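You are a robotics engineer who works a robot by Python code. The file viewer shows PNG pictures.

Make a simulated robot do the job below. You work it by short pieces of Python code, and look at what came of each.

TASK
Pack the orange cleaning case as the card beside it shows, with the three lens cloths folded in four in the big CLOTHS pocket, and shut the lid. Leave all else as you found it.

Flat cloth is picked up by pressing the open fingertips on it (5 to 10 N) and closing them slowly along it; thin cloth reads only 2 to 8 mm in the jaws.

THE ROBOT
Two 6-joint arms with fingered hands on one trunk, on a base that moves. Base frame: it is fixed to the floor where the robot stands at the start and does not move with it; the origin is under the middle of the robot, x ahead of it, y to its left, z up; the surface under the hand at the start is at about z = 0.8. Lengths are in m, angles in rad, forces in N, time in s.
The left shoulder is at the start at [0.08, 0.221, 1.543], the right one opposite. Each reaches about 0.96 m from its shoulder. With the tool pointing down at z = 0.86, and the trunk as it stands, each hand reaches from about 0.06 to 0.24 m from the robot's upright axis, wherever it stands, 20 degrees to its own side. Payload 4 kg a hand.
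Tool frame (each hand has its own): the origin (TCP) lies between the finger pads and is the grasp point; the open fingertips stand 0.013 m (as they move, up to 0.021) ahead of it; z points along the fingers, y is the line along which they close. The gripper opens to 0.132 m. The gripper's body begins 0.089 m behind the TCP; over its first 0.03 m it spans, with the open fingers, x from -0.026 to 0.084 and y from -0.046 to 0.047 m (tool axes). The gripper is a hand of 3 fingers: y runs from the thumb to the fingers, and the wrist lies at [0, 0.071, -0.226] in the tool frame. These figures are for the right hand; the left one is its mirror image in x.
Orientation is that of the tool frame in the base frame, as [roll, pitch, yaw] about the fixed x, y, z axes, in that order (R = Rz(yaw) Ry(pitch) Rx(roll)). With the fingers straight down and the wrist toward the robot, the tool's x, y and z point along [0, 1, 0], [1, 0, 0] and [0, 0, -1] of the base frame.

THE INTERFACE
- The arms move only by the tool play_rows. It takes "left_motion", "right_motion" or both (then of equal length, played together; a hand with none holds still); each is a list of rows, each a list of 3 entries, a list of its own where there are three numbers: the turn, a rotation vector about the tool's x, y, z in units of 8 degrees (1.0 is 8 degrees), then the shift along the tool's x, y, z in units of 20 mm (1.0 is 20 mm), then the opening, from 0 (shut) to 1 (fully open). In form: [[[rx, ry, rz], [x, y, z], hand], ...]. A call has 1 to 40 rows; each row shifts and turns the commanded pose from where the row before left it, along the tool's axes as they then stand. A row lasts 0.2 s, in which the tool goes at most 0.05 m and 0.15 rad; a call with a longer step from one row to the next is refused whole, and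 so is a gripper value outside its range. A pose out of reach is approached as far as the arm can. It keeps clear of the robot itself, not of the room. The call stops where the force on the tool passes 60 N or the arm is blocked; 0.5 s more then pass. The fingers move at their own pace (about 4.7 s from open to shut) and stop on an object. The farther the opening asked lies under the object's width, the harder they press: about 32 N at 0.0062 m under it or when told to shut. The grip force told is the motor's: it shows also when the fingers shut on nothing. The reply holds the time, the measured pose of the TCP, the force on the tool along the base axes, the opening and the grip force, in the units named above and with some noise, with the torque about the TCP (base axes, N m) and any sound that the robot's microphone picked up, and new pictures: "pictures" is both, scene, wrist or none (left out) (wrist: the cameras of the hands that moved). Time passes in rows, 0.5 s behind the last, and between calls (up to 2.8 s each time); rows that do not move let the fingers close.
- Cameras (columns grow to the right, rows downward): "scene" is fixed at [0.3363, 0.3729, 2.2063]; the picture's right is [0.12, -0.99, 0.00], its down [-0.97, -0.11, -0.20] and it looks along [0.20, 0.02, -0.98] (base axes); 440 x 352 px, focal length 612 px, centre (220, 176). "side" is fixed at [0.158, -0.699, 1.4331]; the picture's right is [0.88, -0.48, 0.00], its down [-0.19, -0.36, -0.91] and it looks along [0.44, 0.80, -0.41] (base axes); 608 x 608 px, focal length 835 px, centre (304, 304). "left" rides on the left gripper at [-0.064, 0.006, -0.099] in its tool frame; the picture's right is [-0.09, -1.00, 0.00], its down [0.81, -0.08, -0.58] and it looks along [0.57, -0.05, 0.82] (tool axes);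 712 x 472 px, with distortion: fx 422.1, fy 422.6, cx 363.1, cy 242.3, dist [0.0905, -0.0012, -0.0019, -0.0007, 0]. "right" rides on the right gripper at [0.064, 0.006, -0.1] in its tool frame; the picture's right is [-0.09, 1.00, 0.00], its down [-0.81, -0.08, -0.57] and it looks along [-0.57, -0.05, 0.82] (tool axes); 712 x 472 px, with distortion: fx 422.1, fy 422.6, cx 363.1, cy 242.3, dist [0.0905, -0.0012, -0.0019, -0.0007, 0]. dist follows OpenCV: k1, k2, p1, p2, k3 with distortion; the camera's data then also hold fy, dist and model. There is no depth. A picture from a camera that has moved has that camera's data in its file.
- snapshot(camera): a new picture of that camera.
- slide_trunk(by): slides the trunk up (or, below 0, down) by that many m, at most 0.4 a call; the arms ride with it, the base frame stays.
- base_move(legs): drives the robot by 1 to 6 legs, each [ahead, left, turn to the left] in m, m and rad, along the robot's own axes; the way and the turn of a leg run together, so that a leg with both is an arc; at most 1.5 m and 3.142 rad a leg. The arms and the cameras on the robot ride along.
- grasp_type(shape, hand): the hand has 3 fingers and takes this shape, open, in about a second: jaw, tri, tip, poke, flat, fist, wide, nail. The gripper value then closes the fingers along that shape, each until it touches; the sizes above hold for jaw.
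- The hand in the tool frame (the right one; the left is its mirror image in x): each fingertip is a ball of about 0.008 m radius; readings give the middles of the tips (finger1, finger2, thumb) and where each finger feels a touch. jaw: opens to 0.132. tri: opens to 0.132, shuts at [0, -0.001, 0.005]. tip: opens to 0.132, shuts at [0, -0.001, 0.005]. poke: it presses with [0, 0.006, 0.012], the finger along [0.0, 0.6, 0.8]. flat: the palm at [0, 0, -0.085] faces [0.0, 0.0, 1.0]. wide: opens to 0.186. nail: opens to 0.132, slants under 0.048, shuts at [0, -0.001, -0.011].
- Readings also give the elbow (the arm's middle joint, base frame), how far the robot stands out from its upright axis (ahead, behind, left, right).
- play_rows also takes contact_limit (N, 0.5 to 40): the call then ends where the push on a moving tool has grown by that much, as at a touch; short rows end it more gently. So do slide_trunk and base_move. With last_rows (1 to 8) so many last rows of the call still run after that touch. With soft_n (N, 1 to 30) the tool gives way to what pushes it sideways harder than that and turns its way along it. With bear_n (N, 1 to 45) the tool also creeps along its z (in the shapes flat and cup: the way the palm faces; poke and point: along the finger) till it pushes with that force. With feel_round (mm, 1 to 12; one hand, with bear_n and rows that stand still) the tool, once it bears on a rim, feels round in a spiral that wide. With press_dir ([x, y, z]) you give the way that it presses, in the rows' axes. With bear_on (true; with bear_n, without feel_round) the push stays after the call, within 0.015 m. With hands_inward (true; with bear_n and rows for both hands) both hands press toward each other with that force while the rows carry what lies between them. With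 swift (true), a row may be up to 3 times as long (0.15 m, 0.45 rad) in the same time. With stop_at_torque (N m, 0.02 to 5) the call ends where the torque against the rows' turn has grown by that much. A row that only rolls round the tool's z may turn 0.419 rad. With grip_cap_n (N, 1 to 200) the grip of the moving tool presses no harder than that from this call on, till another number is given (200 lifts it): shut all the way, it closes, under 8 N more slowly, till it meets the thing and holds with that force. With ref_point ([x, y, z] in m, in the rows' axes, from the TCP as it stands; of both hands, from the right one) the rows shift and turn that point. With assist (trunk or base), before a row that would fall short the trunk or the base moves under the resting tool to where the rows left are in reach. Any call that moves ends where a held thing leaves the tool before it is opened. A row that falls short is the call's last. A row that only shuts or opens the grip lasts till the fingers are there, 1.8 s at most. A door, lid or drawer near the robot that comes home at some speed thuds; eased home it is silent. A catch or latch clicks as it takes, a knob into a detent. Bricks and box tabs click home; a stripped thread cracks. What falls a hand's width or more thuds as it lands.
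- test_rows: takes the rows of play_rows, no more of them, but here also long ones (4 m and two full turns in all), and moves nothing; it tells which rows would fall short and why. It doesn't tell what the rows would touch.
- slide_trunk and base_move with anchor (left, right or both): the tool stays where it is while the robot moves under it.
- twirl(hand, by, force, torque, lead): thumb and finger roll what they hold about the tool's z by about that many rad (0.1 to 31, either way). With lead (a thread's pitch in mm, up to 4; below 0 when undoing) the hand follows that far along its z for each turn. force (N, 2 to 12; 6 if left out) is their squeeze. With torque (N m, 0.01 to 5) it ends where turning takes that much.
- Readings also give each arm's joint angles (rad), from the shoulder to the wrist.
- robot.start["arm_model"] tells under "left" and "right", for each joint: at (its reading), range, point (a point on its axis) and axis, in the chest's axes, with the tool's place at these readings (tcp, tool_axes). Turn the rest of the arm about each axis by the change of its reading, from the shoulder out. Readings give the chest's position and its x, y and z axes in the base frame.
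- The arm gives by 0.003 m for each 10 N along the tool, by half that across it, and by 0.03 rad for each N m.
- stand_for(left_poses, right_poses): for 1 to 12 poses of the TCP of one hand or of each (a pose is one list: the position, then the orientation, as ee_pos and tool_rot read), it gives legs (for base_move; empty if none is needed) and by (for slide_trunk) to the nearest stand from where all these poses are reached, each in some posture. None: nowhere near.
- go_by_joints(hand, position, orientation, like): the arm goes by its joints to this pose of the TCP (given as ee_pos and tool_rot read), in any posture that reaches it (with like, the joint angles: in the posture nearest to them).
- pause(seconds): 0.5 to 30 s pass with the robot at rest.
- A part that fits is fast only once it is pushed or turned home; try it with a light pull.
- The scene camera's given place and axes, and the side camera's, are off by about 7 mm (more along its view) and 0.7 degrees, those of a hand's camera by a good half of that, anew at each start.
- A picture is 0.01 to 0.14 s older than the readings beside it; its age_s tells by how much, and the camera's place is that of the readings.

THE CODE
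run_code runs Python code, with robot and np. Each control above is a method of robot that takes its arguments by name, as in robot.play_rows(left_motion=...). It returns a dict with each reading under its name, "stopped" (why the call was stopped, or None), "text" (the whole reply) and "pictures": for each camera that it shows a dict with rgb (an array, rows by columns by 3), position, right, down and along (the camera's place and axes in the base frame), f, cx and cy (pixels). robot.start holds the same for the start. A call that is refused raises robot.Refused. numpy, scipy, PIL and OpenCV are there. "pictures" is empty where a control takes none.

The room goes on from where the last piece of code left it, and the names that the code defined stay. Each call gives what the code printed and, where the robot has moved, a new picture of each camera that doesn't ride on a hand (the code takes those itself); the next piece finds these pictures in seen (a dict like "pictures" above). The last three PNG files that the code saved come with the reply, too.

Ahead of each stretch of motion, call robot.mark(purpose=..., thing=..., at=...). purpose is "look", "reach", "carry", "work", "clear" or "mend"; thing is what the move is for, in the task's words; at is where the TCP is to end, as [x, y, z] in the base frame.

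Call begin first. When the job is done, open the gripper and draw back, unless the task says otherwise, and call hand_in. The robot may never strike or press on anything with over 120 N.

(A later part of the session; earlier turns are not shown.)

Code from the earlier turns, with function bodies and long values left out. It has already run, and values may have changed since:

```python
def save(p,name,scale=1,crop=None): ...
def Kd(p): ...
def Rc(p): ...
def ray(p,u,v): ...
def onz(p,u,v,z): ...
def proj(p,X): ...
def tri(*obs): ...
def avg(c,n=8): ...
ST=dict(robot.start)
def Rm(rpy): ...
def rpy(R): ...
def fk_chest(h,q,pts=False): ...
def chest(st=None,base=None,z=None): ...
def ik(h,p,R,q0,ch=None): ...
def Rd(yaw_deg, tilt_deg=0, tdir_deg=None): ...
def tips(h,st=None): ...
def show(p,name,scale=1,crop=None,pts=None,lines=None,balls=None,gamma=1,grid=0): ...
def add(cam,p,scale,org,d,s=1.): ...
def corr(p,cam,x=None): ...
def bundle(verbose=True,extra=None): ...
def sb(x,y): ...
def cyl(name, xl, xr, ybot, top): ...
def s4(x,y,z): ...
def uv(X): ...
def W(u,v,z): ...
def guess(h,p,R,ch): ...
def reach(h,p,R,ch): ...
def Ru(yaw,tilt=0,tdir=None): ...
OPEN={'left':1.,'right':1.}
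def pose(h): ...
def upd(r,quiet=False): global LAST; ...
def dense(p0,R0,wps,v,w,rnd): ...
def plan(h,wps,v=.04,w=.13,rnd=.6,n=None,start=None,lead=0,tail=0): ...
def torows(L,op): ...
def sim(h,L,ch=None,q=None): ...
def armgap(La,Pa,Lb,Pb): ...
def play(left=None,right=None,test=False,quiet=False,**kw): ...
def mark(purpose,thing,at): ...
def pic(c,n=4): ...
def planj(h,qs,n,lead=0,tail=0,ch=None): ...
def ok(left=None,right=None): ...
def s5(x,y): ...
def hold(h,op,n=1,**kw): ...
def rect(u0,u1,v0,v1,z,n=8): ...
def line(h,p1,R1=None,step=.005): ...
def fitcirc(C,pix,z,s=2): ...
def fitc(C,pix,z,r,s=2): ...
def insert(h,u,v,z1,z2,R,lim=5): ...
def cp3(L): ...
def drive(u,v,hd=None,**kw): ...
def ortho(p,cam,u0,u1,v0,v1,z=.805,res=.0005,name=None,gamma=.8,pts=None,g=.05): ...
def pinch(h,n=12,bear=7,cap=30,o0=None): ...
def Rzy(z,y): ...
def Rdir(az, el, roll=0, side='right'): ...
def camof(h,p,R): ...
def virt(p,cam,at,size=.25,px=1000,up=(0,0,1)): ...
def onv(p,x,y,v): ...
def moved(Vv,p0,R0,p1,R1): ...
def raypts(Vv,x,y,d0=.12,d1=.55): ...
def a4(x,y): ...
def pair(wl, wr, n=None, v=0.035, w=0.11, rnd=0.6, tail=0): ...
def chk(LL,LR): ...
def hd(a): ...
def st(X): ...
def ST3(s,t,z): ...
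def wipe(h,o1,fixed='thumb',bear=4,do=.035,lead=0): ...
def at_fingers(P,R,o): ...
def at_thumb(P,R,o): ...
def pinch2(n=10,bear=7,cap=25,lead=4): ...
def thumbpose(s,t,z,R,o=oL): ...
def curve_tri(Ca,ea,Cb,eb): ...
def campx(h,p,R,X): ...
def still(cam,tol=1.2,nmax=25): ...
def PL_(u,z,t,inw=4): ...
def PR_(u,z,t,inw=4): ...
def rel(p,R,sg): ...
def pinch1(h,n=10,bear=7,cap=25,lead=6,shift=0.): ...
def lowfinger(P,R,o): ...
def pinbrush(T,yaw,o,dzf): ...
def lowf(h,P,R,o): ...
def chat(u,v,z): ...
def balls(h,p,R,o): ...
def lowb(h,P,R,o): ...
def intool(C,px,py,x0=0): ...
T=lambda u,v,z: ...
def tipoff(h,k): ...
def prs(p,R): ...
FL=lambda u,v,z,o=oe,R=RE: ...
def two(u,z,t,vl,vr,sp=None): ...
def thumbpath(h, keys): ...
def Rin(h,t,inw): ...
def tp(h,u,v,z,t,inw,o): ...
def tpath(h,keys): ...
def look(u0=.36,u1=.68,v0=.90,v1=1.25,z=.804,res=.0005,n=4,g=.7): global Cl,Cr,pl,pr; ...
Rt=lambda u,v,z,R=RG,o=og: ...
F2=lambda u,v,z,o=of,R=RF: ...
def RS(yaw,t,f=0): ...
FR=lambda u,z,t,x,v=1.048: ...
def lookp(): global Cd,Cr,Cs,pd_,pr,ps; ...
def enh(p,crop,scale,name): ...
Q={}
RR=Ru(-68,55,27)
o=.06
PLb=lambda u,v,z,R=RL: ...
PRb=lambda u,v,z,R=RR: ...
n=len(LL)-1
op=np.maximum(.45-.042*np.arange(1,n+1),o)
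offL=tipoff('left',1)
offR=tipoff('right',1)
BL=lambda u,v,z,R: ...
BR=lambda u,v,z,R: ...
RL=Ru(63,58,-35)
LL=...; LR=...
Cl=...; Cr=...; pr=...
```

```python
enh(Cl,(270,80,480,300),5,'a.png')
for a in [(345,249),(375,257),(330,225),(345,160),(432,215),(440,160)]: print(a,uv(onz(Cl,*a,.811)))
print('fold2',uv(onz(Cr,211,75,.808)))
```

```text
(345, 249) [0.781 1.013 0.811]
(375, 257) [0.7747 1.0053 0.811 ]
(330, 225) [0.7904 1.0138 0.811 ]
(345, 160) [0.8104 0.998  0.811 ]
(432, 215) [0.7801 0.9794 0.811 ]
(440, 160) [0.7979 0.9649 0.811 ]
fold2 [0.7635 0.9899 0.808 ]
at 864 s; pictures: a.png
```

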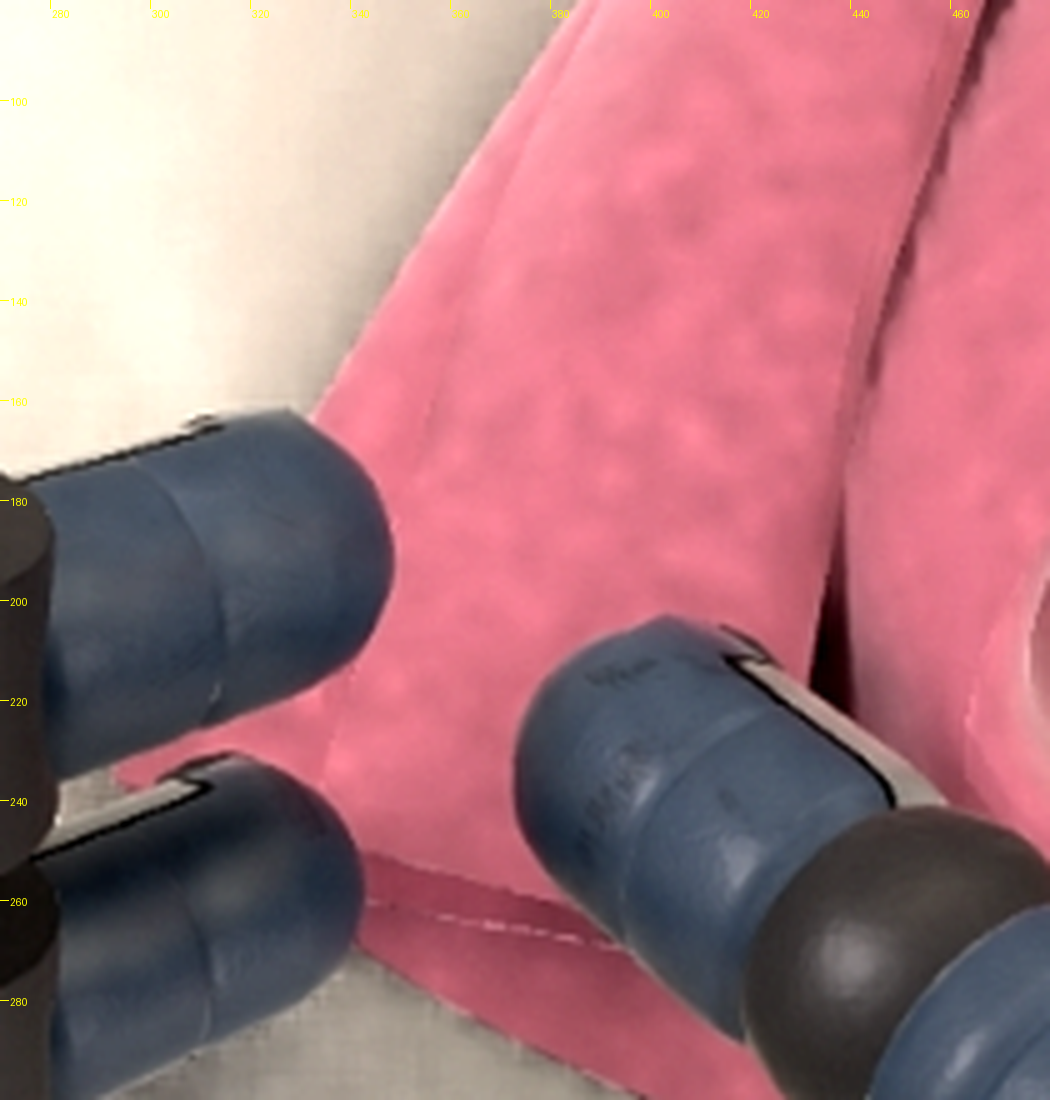

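```python
offL=tipoff('left',1); offR=tipoff('right',1); print(offL,offR)
L=[pose('left')]+[BL(*k,RL) for k in [(.784,1.019,.822),(.786,1.008,.828),(.789,.999,.824),(.789,.998,.8135)]]
assert ok(left=L); play(left=L,quiet=True)
r=hold('left',o,4,bear_n=2.5,press_dir=list(map(float,RL.T@[0,0,-1])))
zl=uv(tips('left')[1])[2]; zr=uv(tips('right')[1])[2]-.0006; print(zl,zr)
LL,LR=pair([BL(.783,1.005,zl,RL)+(.012,),BL(.762,1.032,zl-.0005,RL)+(.015,)],[BR(.70,.893,zr,RR),BR(.655,.888,zr,RR)],rnd=.4); chk(LL,LR)
if ok(left=LL,right=LR):
    r=play(left=LL,right=LR); print([uv(t) for t in tips('left')],[uv(t) for t in tips('right')])
    still('left'); pl=pic('left',4); pr=pic('right',4); Cl=corr(pl,'left'); Cr=corr(pr,'right')
    show(Cl,'a.png',scale=1.6,gamma=.8,grid=50); show(Cr,'b.png',scale=1.6,gamma=.8,grid=50)
```

```text
[0.012  0.0118 0.0052] [-0.0122  0.0111  0.0051]
t 866.4 stopped: None
  left xyz [0.5282 1.147  0.8235] uv [0.7866 0.9879 0.8235] yaw 59.2 z [ 0.793 -0.303 -0.528] F [-0.7, 0.2, 0.8] w 0.0069 g 0.0
  right xyz [0.4859 1.0549 0.823 ] uv [0.7235 0.9085 0.823 ] yaw -65.7 z [ 0.618  0.537 -0.574] F [-1.5, -1.6, 3.7] w 0.0069 g 0.1
  | left_mean force: [-0.54, -0.08, -0.11]
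  | right_mean force: [-0.62, -0.96, 3.16]
  | right_touch: [-, [-0.0153, 0.0099, 0.0158], -]
  | left joints allow a turn about the tool's z of: [3.491, -2.094]
0.809355884962699 0.8088883489033908
left rows 7 maxerr 0.0000 minmargin 0.53 at 0 min elbow 0.56 q [ 0.14  0.5   0.    0.78  1.27 -1.4   0.22]
right rows 7 maxerr 0.0000 minmargin 0.94 at 7 min elbow 1.12 q [-0.18  0.09  0.    1.4   1.15 -1.07  0.62]
armgap 0.101 tcp dist 0.101..0.162
t 868.5 stopped: None
  left xyz [0.4915 1.174  0.8226] uv [0.7574 1.0229 0.8226] yaw 59.5 z [ 0.791 -0.305 -0.531] F [-0.4, -0.6, -1.1] w 0.0074 g 0.0
  right xyz [0.4217 1.0286 0.8233] uv [0.6549 0.8983 0.8233] yaw -66.3 z [ 0.628  0.531 -0.569] F [1.3, -1.8, 4.2] w 0.0069 g 0.1
  | right_touch: [-, [-0.0156, 0.012, 0.0155], -]
  | left joints allow a turn about the tool's z of: [3.491, -2.269]
  | right joints allow a turn about the tool's z of: [1.396, -4.363]
[array([0.7734, 1.0278, 0.8291]), array([0.7607, 1.0326, 0.8083]), array([0.7541, 1.0095, 0.8221])] [array([0.6701, 0.8907, 0.8301]), array([0.6582, 0.8867, 0.8096]), array([0.6528, 0.9121, 0.8217])]
left still after 3 1.9
at 869 s; pictures: scene, side, a.png, b.png
```

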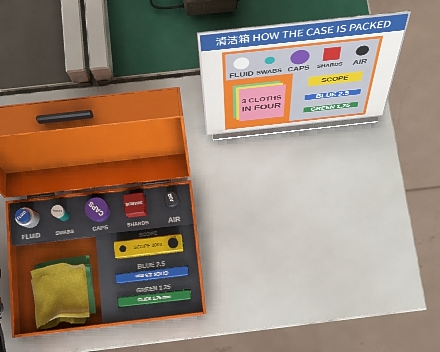

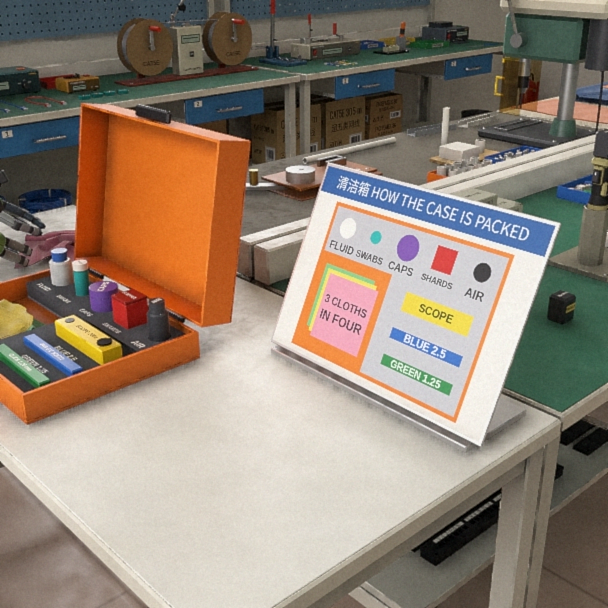

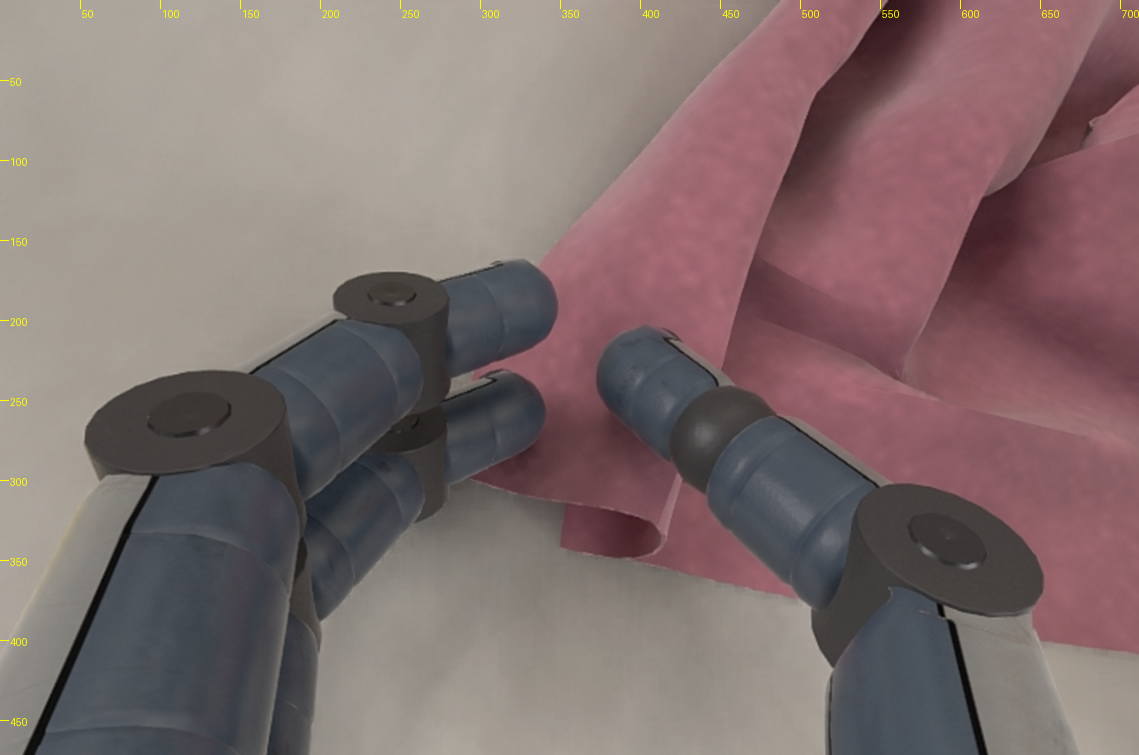

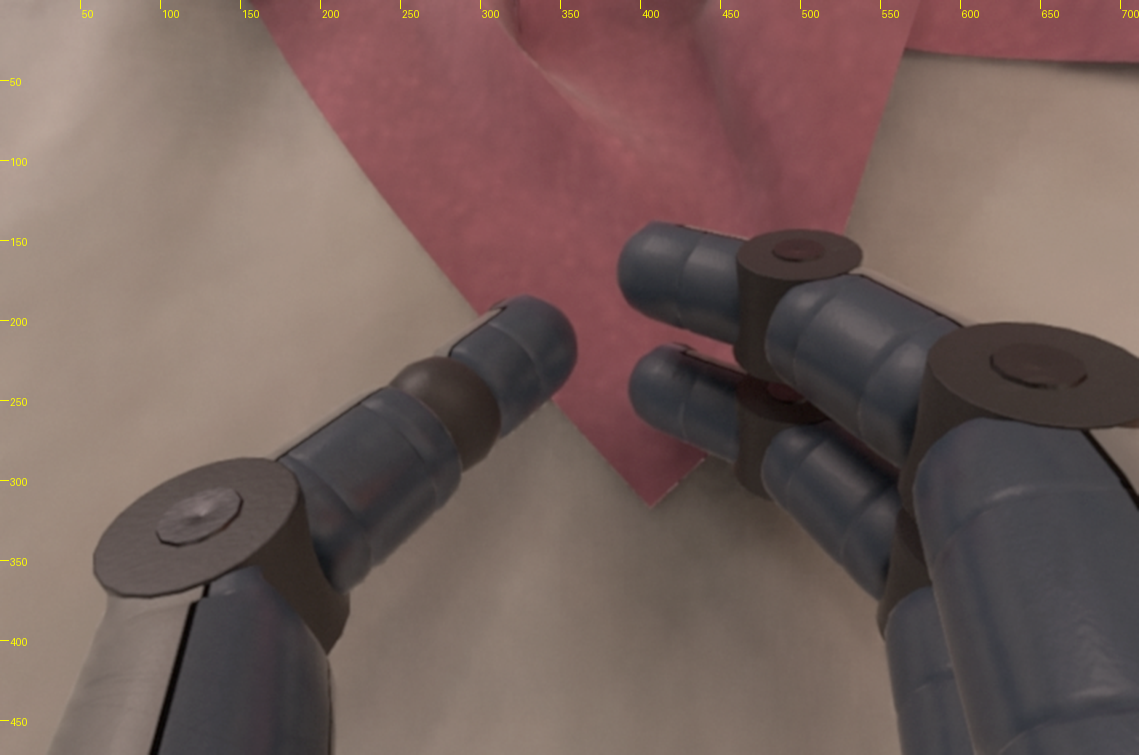

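```python
import inspect
print(offL,offR,OPEN)
look(.55,.95,.75,1.15)
for h in ['left','right']: print(h,uv(pose(h)[0]),[uv(np.array(t)).round(4) for t in tips(h)])
```

```text
[0.012  0.0118 0.0052] [-0.0122  0.0111  0.0051] {'left': 0.06, 'right': 0.06}
left [0.7574 1.0229 0.8226] [array([0.7734, 1.0278, 0.8291]), array([0.7607, 1.0326, 0.8083]), array([0.7541, 1.0095, 0.8221])]
right [0.6549 0.8983 0.8233] [array([0.6701, 0.8907, 0.8301]), array([0.6582, 0.8867, 0.8096]), array([0.6528, 0.9121, 0.8217])]
at 869 s; pictures: a.png, b.png, c.png
```

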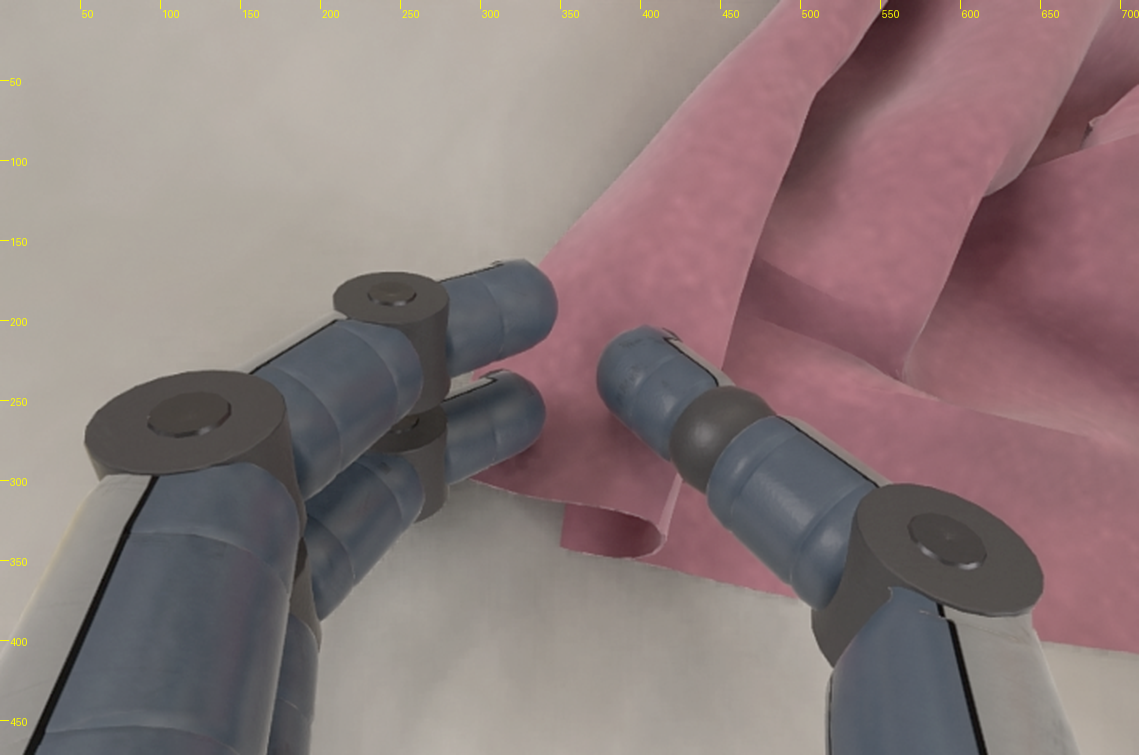

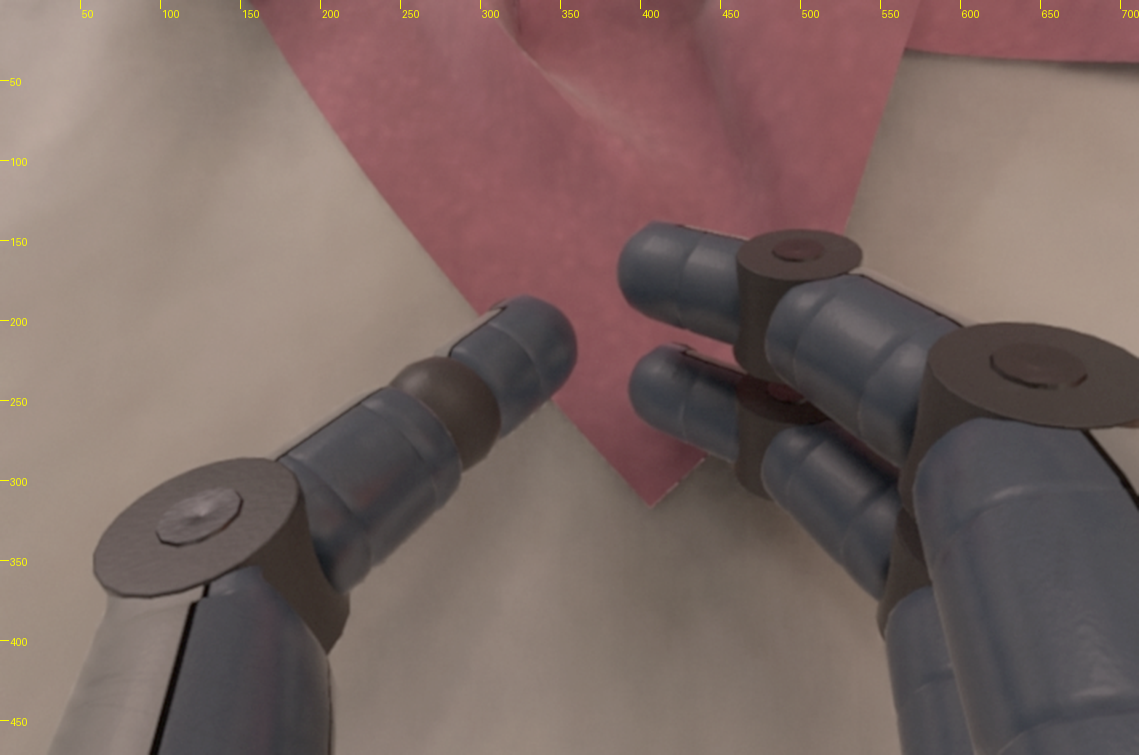

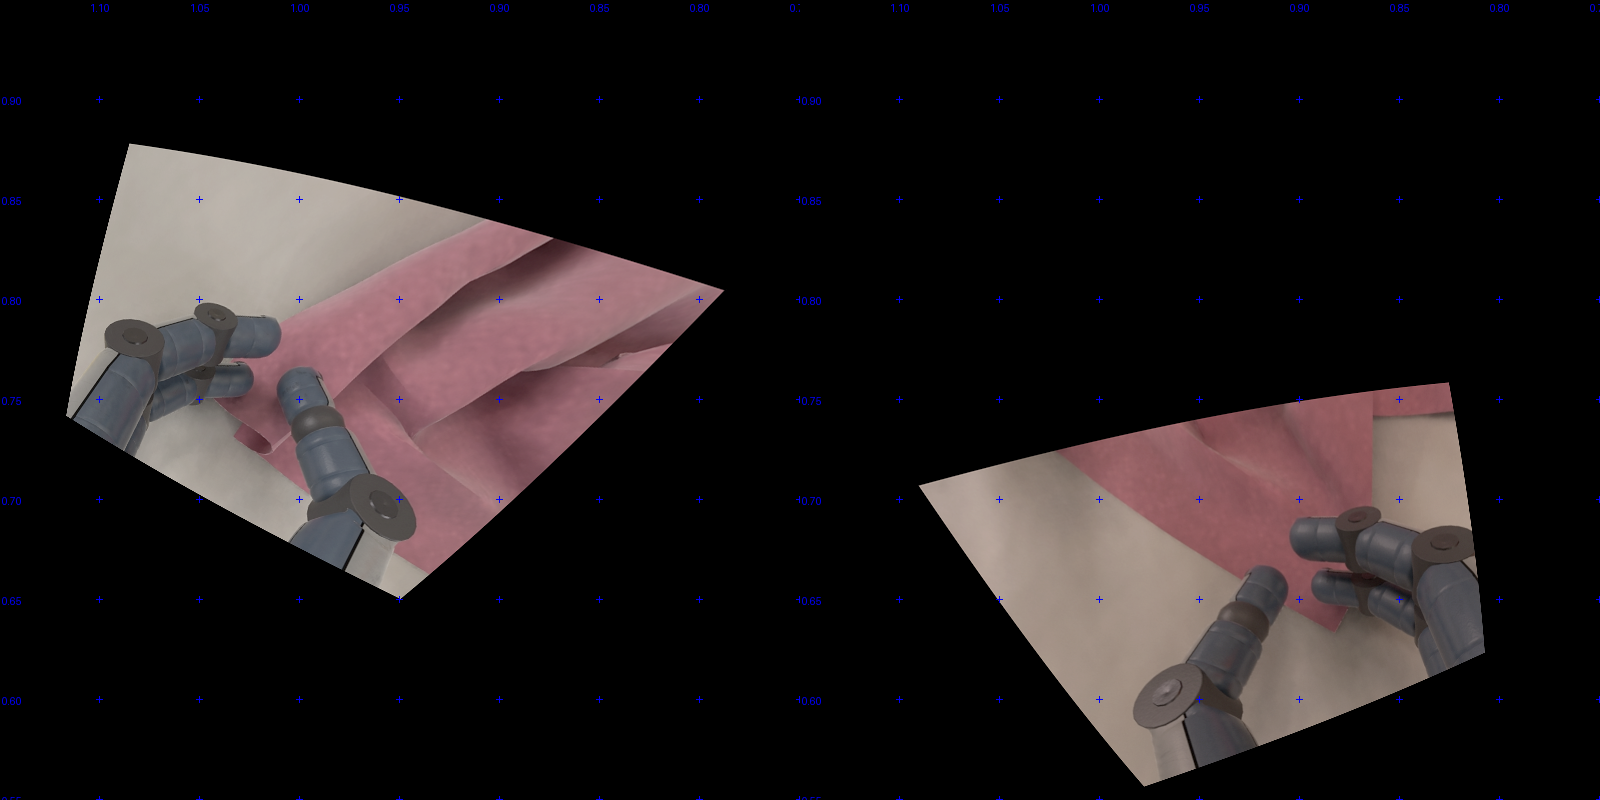

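```python
print(ST['left_contact_force'],ST['right_contact_force'])
RL1=Ru(63,58,-35); RR1=Ru(-68,55,27)
wl=[BL(.760,1.034,.8068,RL1)+(.006,),BL(.725,1.062,.807,RL1)+(.014,),BL(.66,1.095,.8073,RL1)+(.016,)]
wr=[BR(.658,.887,.8096,RR1),BR(.640,.884,.8096,RR1),BR(.605,.893,.8096,RR1)]
LL,LR=pair(wl,wr); print(len(LL)); chk(LL,LR)
for a,b in list(zip(LL,LR))[::2]:
    A=uv(a[0]+a[1]@offL);B=uv(b[0]+b[1]@offR); print(A.round(3),B.round(3),np.linalg.norm(A-B).round(3))
if ok(LL,LR):
    mark('work','pink lens cloth',LL[-1][0]); play(LL,LR)
    look(.50,.95,.75,1.20)
```

```text
[-0.4, -0.6, -1.1] [1.3, -1.8, 4.2]
12
left rows 11 maxerr 0.0000 minmargin 0.40 at 11 min elbow 0.78 q [ 0.31  0.2   0.    1.22  1.22 -1.61  0.3 ]
right rows 11 maxerr 0.0000 minmargin 0.93 at 4 min elbow 1.40 q [-0.22 -0.04  0.    1.56  1.13 -1.04  0.66]
armgap 0.161 tcp dist 0.161..0.189
[0.761 1.033 0.808] [0.656 0.888 0.81 ] 0.178
[0.755 1.038 0.807] [0.655 0.887 0.81 ] 0.181
[0.735 1.054 0.807] [0.645 0.885 0.81 ] 0.191
[0.711 1.069 0.807] [0.632 0.886 0.81 ] 0.199
[0.684 1.083 0.807] [0.618 0.89  0.81 ] 0.204
[0.662 1.094 0.807] [0.606 0.893 0.81 ] 0.209
t 871.5 stopped: None
  left xyz [0.3787 1.2104 0.8223] uv [0.6565 1.0851 0.8223] yaw 59.0 z [ 0.788 -0.312 -0.531] F [1.2, -0.2, 2.0] w 0.0077 g 0.1
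  right xyz [0.3697 1.0202 0.8233] uv [0.6024 0.9026 0.8233] yaw -65.8 z [ 0.619  0.536 -0.574] F [0.6, -2.3, 4.3] w 0.0068 g 0.3
  | left_touch: [-, [0.0163, 0.0113, 0.014], -]
  | right_touch: [-, [-0.0163, 0.0119, 0.015], -]
  | left joints allow a turn about the tool's z of: [3.491, -2.443]
  | right joints allow a turn about the tool's z of: [1.396, -4.363]
at 872 s; pictures: scene, side, a.png, b.png, c.png
```

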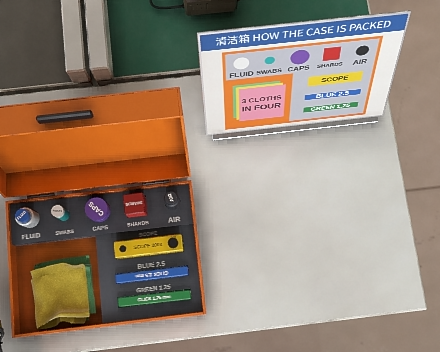

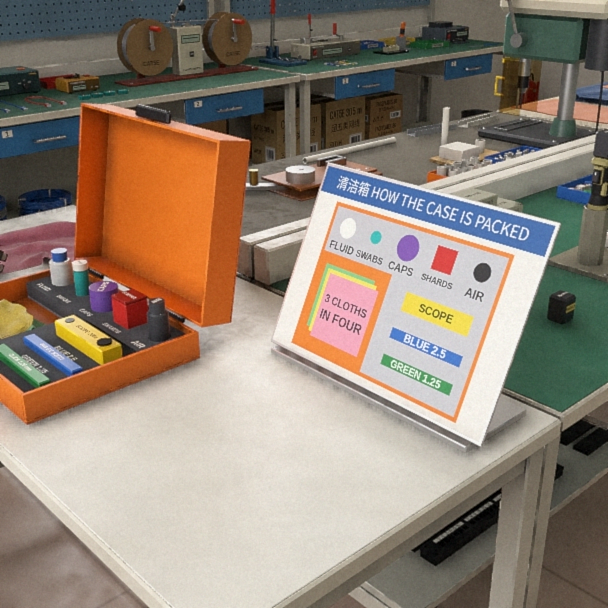

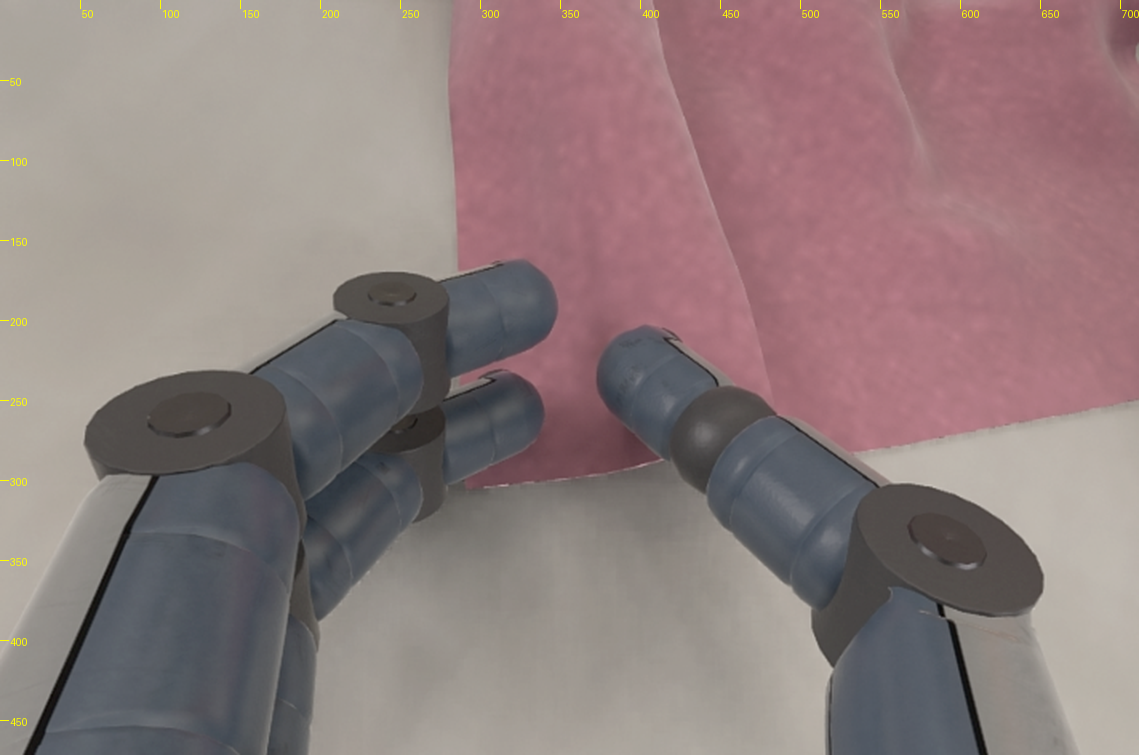

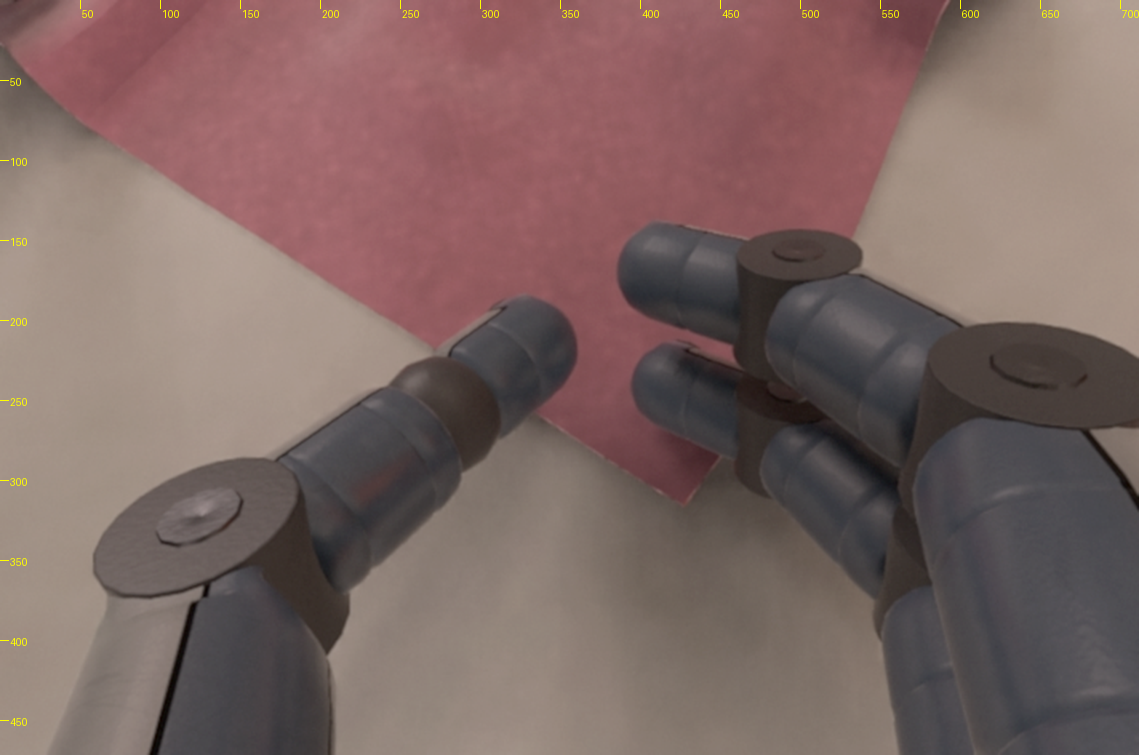

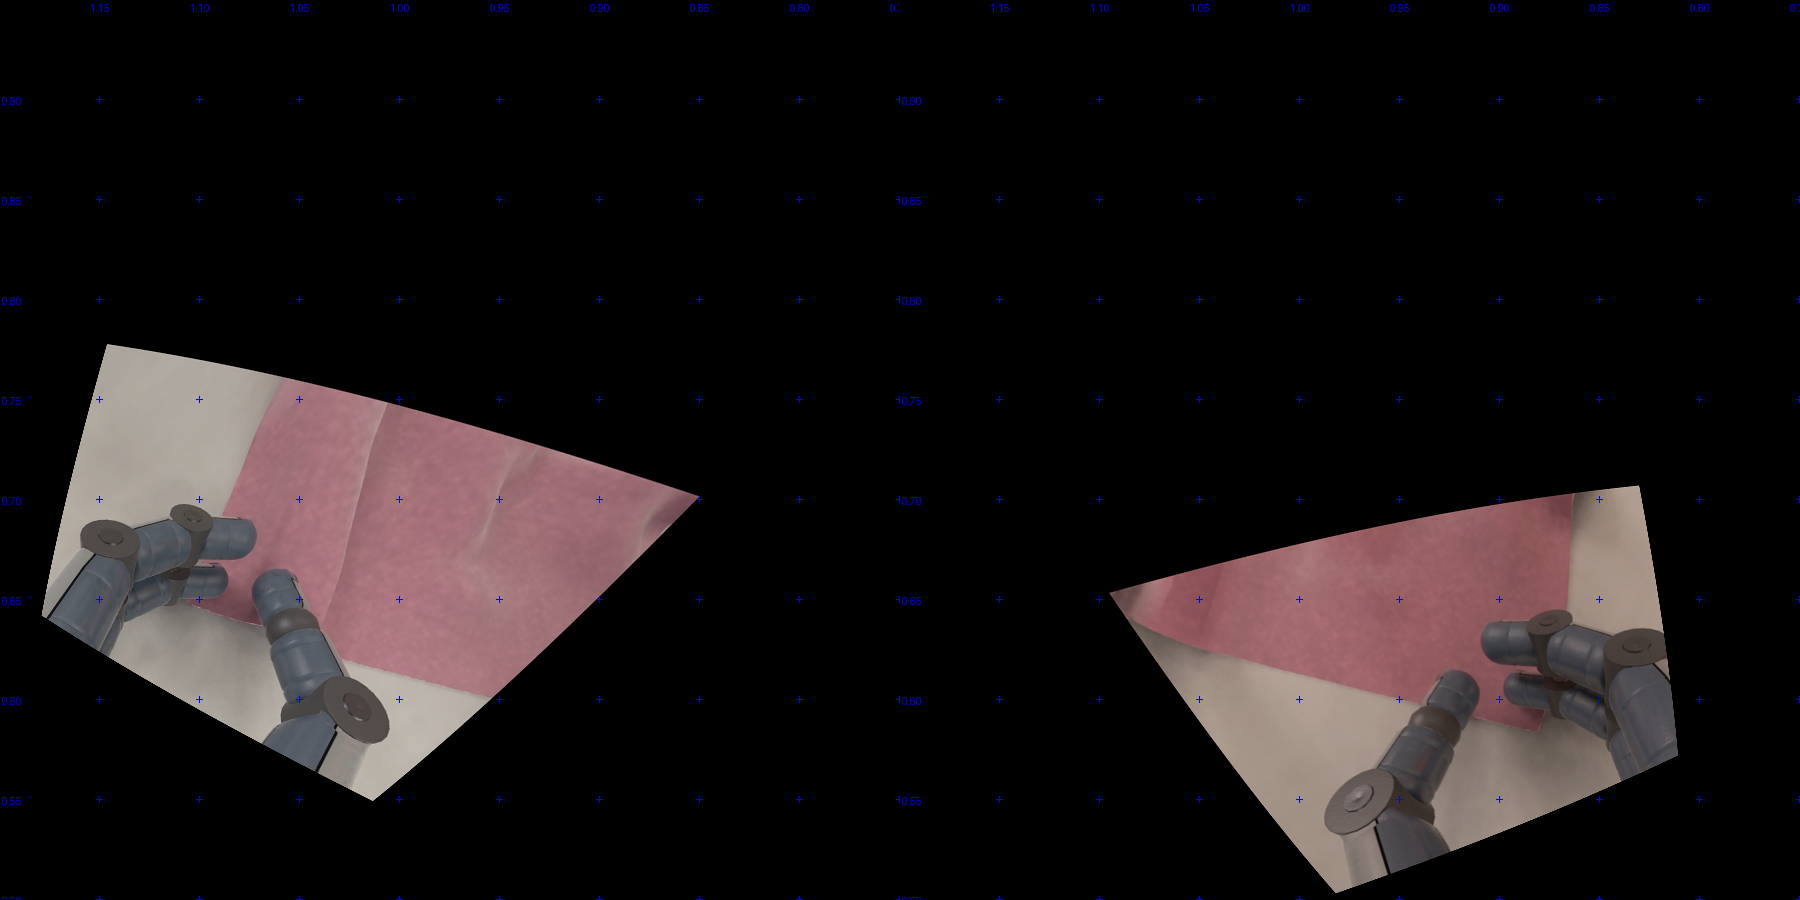

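```python
RL2=Ru(63,57,-35); RR2=Ru(-66,55,30)
wl=[BL(.60,1.132,.8075,RL1)+(.02,),BL(.53,1.163,.8078,RL2)+(.02,),BL(.47,1.176,.808,RL2)+(.02,)]
wr=[BR(.568,.919,.8096,RR1),BR(.52,.947,.8096,RR2),BR(.468,.959,.8096,RR2)]
LL,LR=pair(wl,wr); print(len(LL)); chk(LL,LR)
for a,b in list(zip(LL,LR))[::2]:
    A=uv(a[0]+a[1]@offL);B=uv(b[0]+b[1]@offR); print(A.round(3),B.round(3),np.linalg.norm(A-B).round(3))
# rest of the way, test only
for u in (.43,.41,.39):
    print(u,reach('left',*BL(u,1.178,.808,RL2),chest())[1],reach('right',*BR(u,.961,.8096,RR2),chest())[1])
```

```text
14
left rows 13 maxerr 0.0000 minmargin -0.03 at 13 min elbow 1.22 q [ 0.75 -0.15  0.    1.63  1.13 -2.03  0.2 ]
right rows 13 maxerr 0.0000 minmargin 0.77 at 13 min elbow 1.55 q [-0.55 -0.3   0.    1.79  1.08 -0.78  0.79]
armgap 0.19 tcp dist 0.190..0.197
[0.66  1.095 0.808] [0.604 0.892 0.81 ] 0.21
[0.647 1.103 0.808] [0.596 0.898 0.81 ] 0.211
[0.613 1.124 0.808] [0.576 0.913 0.81 ] 0.214
[0.578 1.142 0.808] [0.553 0.928 0.81 ] 0.215
[0.542 1.158 0.808] [0.528 0.942 0.81 ] 0.216
[0.504 1.169 0.808] [0.497 0.952 0.81 ] 0.217
[0.472 1.176 0.808] [0.47  0.959 0.81 ] 0.217
0.43 -0.11007534262600371 0.7164752572250852
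0.41 -0.1547963352004218 0.6892568830409513
0.39 -0.20259361643884244 0.6650756827159527
at 872 s; pictures: none, as the robot has not moved
```

```python
for dy,t in [(10,55),(20,55),(25,52),(10,48),(20,48),(30,50)]:
    R=Ru(63+dy,t,-35+dy)
    print(dy,t,[round(reach('left',*BL(u,1.178,.808,R),chest())[1],2) for u in (.47,.43,.41,.39)],balls('left',*BL(.41,1.178,.808,R),.06))
```

```text
10 55 [np.float64(0.13), np.float64(0.05), np.float64(-0.0), np.float64(-0.06)] [array([0.41 , 1.178, 0.808]), array([0.424, 1.175, 0.828]), array([0.407, 1.154, 0.821])]
20 55 [np.float64(0.32), np.float64(0.22), np.float64(0.17), np.float64(0.1)] [array([0.41 , 1.178, 0.808]), array([0.424, 1.178, 0.828]), array([0.412, 1.154, 0.821])]
25 52 [np.float64(0.43), np.float64(0.33), np.float64(0.27), np.float64(0.21)] [array([0.41 , 1.178, 0.808]), array([0.425, 1.179, 0.827]), array([0.414, 1.154, 0.821])]
10 48 [np.float64(0.14), np.float64(0.06), np.float64(0.02), np.float64(-0.03)] [array([0.41 , 1.178, 0.808]), array([0.426, 1.175, 0.826]), array([0.409, 1.153, 0.82 ])]
20 48 [np.float64(0.32), np.float64(0.24), np.float64(0.19), np.float64(0.13)] [array([0.41 , 1.178, 0.808]), array([0.426, 1.177, 0.826]), array([0.413, 1.154, 0.82 ])]
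30 50 [np.float64(0.54), np.float64(0.44), np.float64(0.39), np.float64(0.32)] [array([0.41 , 1.178, 0.808]), array([0.425, 1.18 , 0.826]), array([0.417, 1.154, 0.821])]
at 872 s; pictures: none, as the robot has not moved
```

```python
RL2=Ru(71,57,-27); RL3=Ru(78,56,-20); RL4=Ru(83,55,-15)
wl=[BL(.60,1.132,.8073,RL2)+(.02,),BL(.53,1.163,.8076,RL3)+(.02,),BL(.49,1.173,.8078,RL4)+(.02,)]
wr=[BR(.568,.919,.8096,RR1),BR(.52,.947,.8096,RR1),BR(.487,.956,.8096,RR1)]
LL,LR=pair(wl,wr); print(len(LL)); chk(LL,LR)
if ok(LL,LR):
    mark('work','pink lens cloth',LL[-1][0]); play(LL,LR)
    look(.35,.80,.85,1.25)
```

```text
13
left rows 12 maxerr 0.0000 minmargin 0.38 at 9 min elbow 1.22 q [ 0.65 -0.29  0.    1.77  1.19 -1.63  0.39]
right rows 12 maxerr 0.0000 minmargin 0.80 at 12 min elbow 1.55 q [-0.54 -0.27  0.    1.77  1.05 -0.75  0.83]
armgap 0.19 tcp dist 0.190..0.196
t 874.4 stopped: None
  left xyz [0.1996 1.2451 0.8225] uv [0.4908 1.1615 0.8225] yaw 79.5 z [ 0.823 -0.016 -0.568] F [0.9, -0.6, 4.2] w 0.0068 g 0.0
  right xyz [0.2401 1.0542 0.8228] uv [0.4846 0.9665 0.8228] yaw -65.8 z [ 0.617  0.537 -0.575] F [0.1, -1.4, 0.7] w 0.0076 g 0.0
  | left_touch: [-, [0.0159, 0.0101, 0.0153], -]
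  | right_touch: [-, [-0.0162, 0.0113, 0.0138], -]
  | left joints allow a turn about the tool's z of: [3.665, -1.047]
  | right joints allow a turn about the tool's z of: [0.698, -5.061]
at 874 s; pictures: scene, side, a.png, b.png, c.png
```

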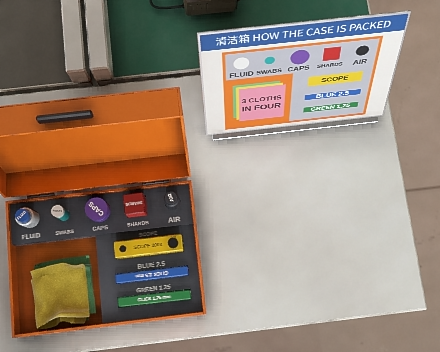

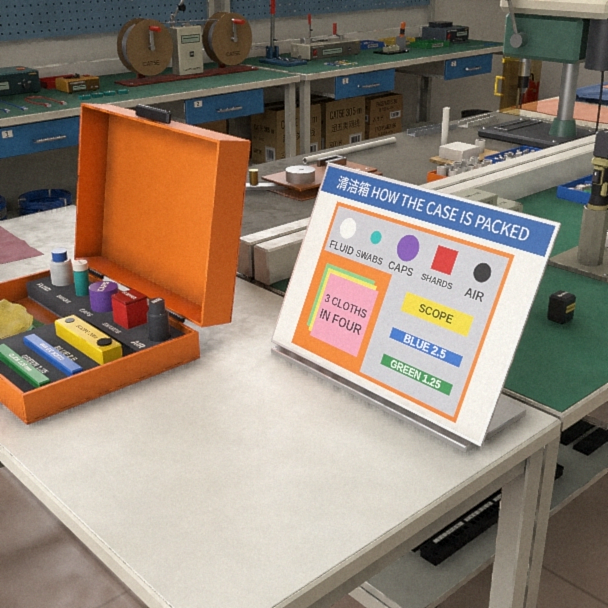

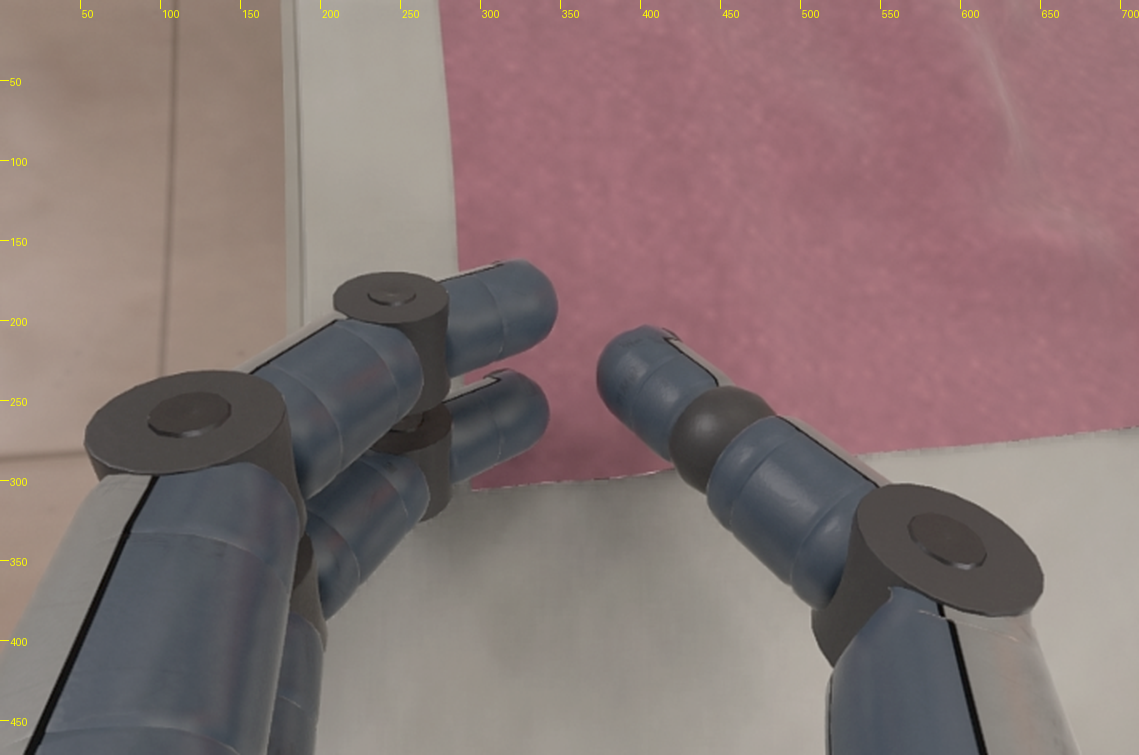

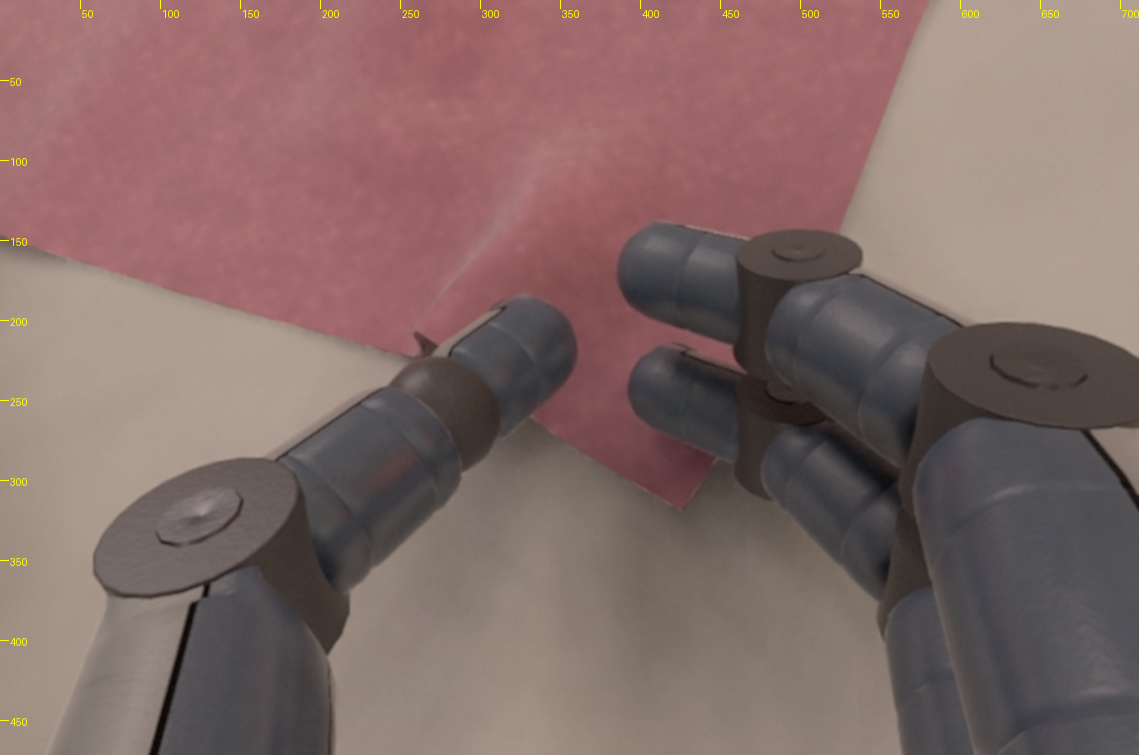

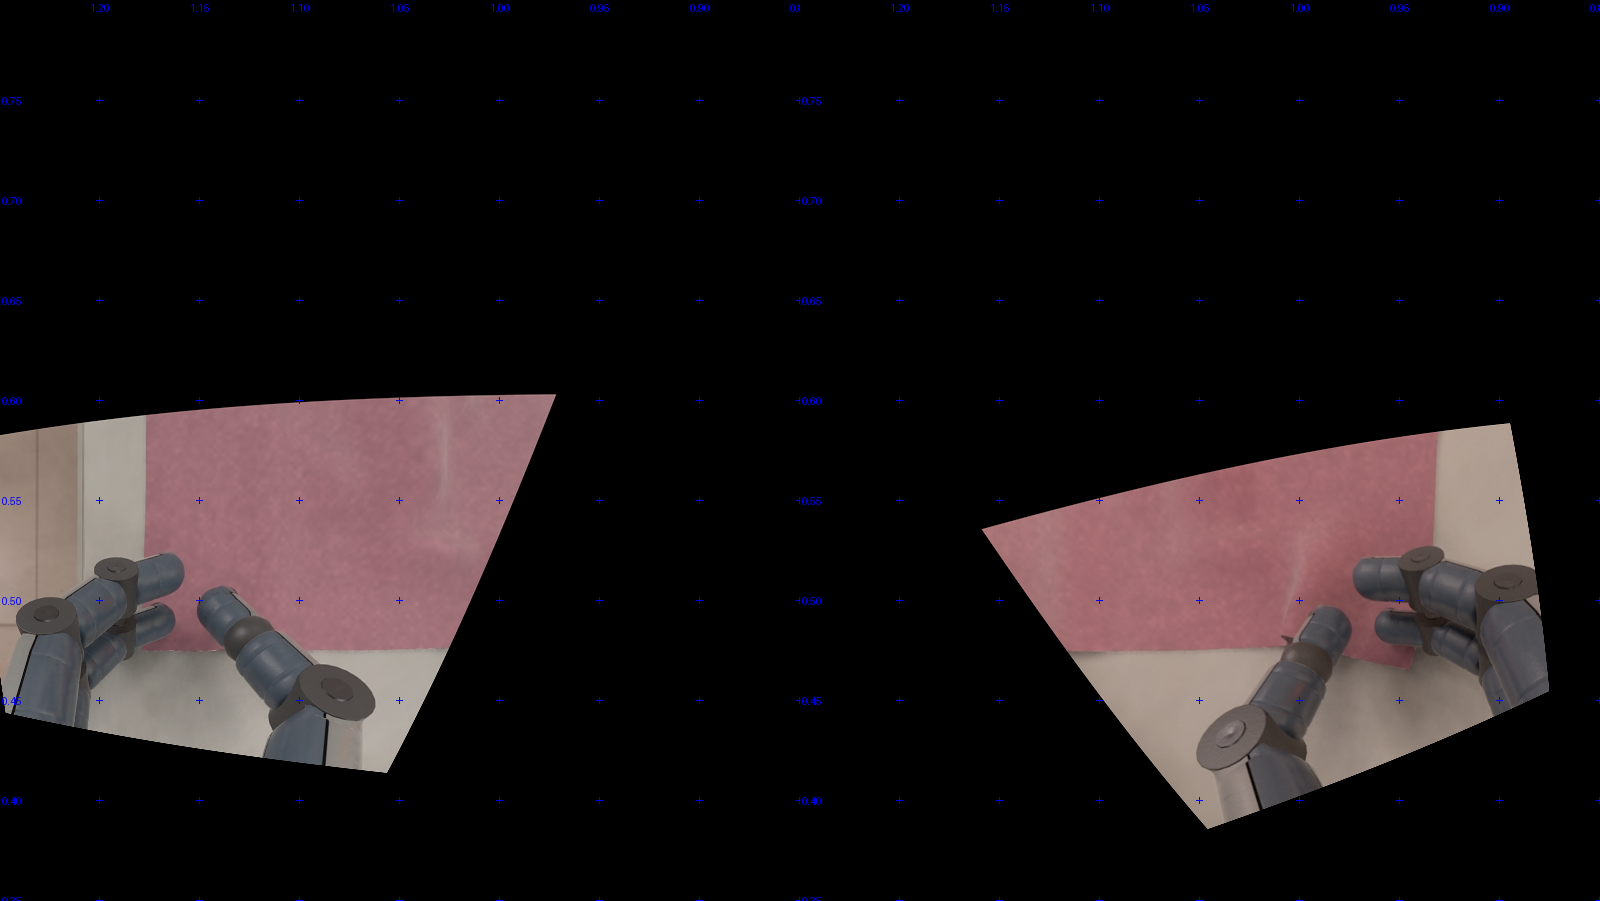

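```python
RR3=Ru(-57,55,38)
wl=[BL(.45,1.177,.8081,RL4)+(.016,),BL(.405,1.179,.8083,RL4)+(.016,)]
wr=[BR(.451,.956,.8086,RR3),BR(.408,.957,.8086,RR3)]
LL,LR=pair(wl,wr); print(len(LL)); chk(LL,LR)
if ok(LL,LR):
    mark('work','pink lens cloth',LL[-1][0]); play(LL,LR)
    look(.30,.70,.85,1.25)
```

```text
9
left rows 8 maxerr 0.0000 minmargin 0.15 at 8 min elbow 1.77 q [ 0.92 -0.44  0.    1.87  1.13 -1.86  0.25]
right rows 8 maxerr 0.0000 minmargin 0.70 at 8 min elbow 1.77 q [-0.57 -0.41  0.    1.87  1.14 -0.88  0.68]
armgap 0.195 tcp dist 0.195..0.201
left hand would fall short: row 6, 7 (row 6: the arm would meet the robot's body; short by 0.014 m and 0.0 rad; the last pose is in reach with the trunk moved by 0.05 m; with assist the robot looks for a place from which the rows are in reach)
left fingertips at the last pose, as now bent (base frame): [[0.126, 1.245, 0.827], [0.112, 1.241, 0.807], [0.12, 1.219, 0.82]]
right fingertips at the last pose, as now bent (base frame): [[0.179, 1.035, 0.828], [0.169, 1.026, 0.808], [0.154, 1.046, 0.82]]
at 874 s; pictures: scene, side
```

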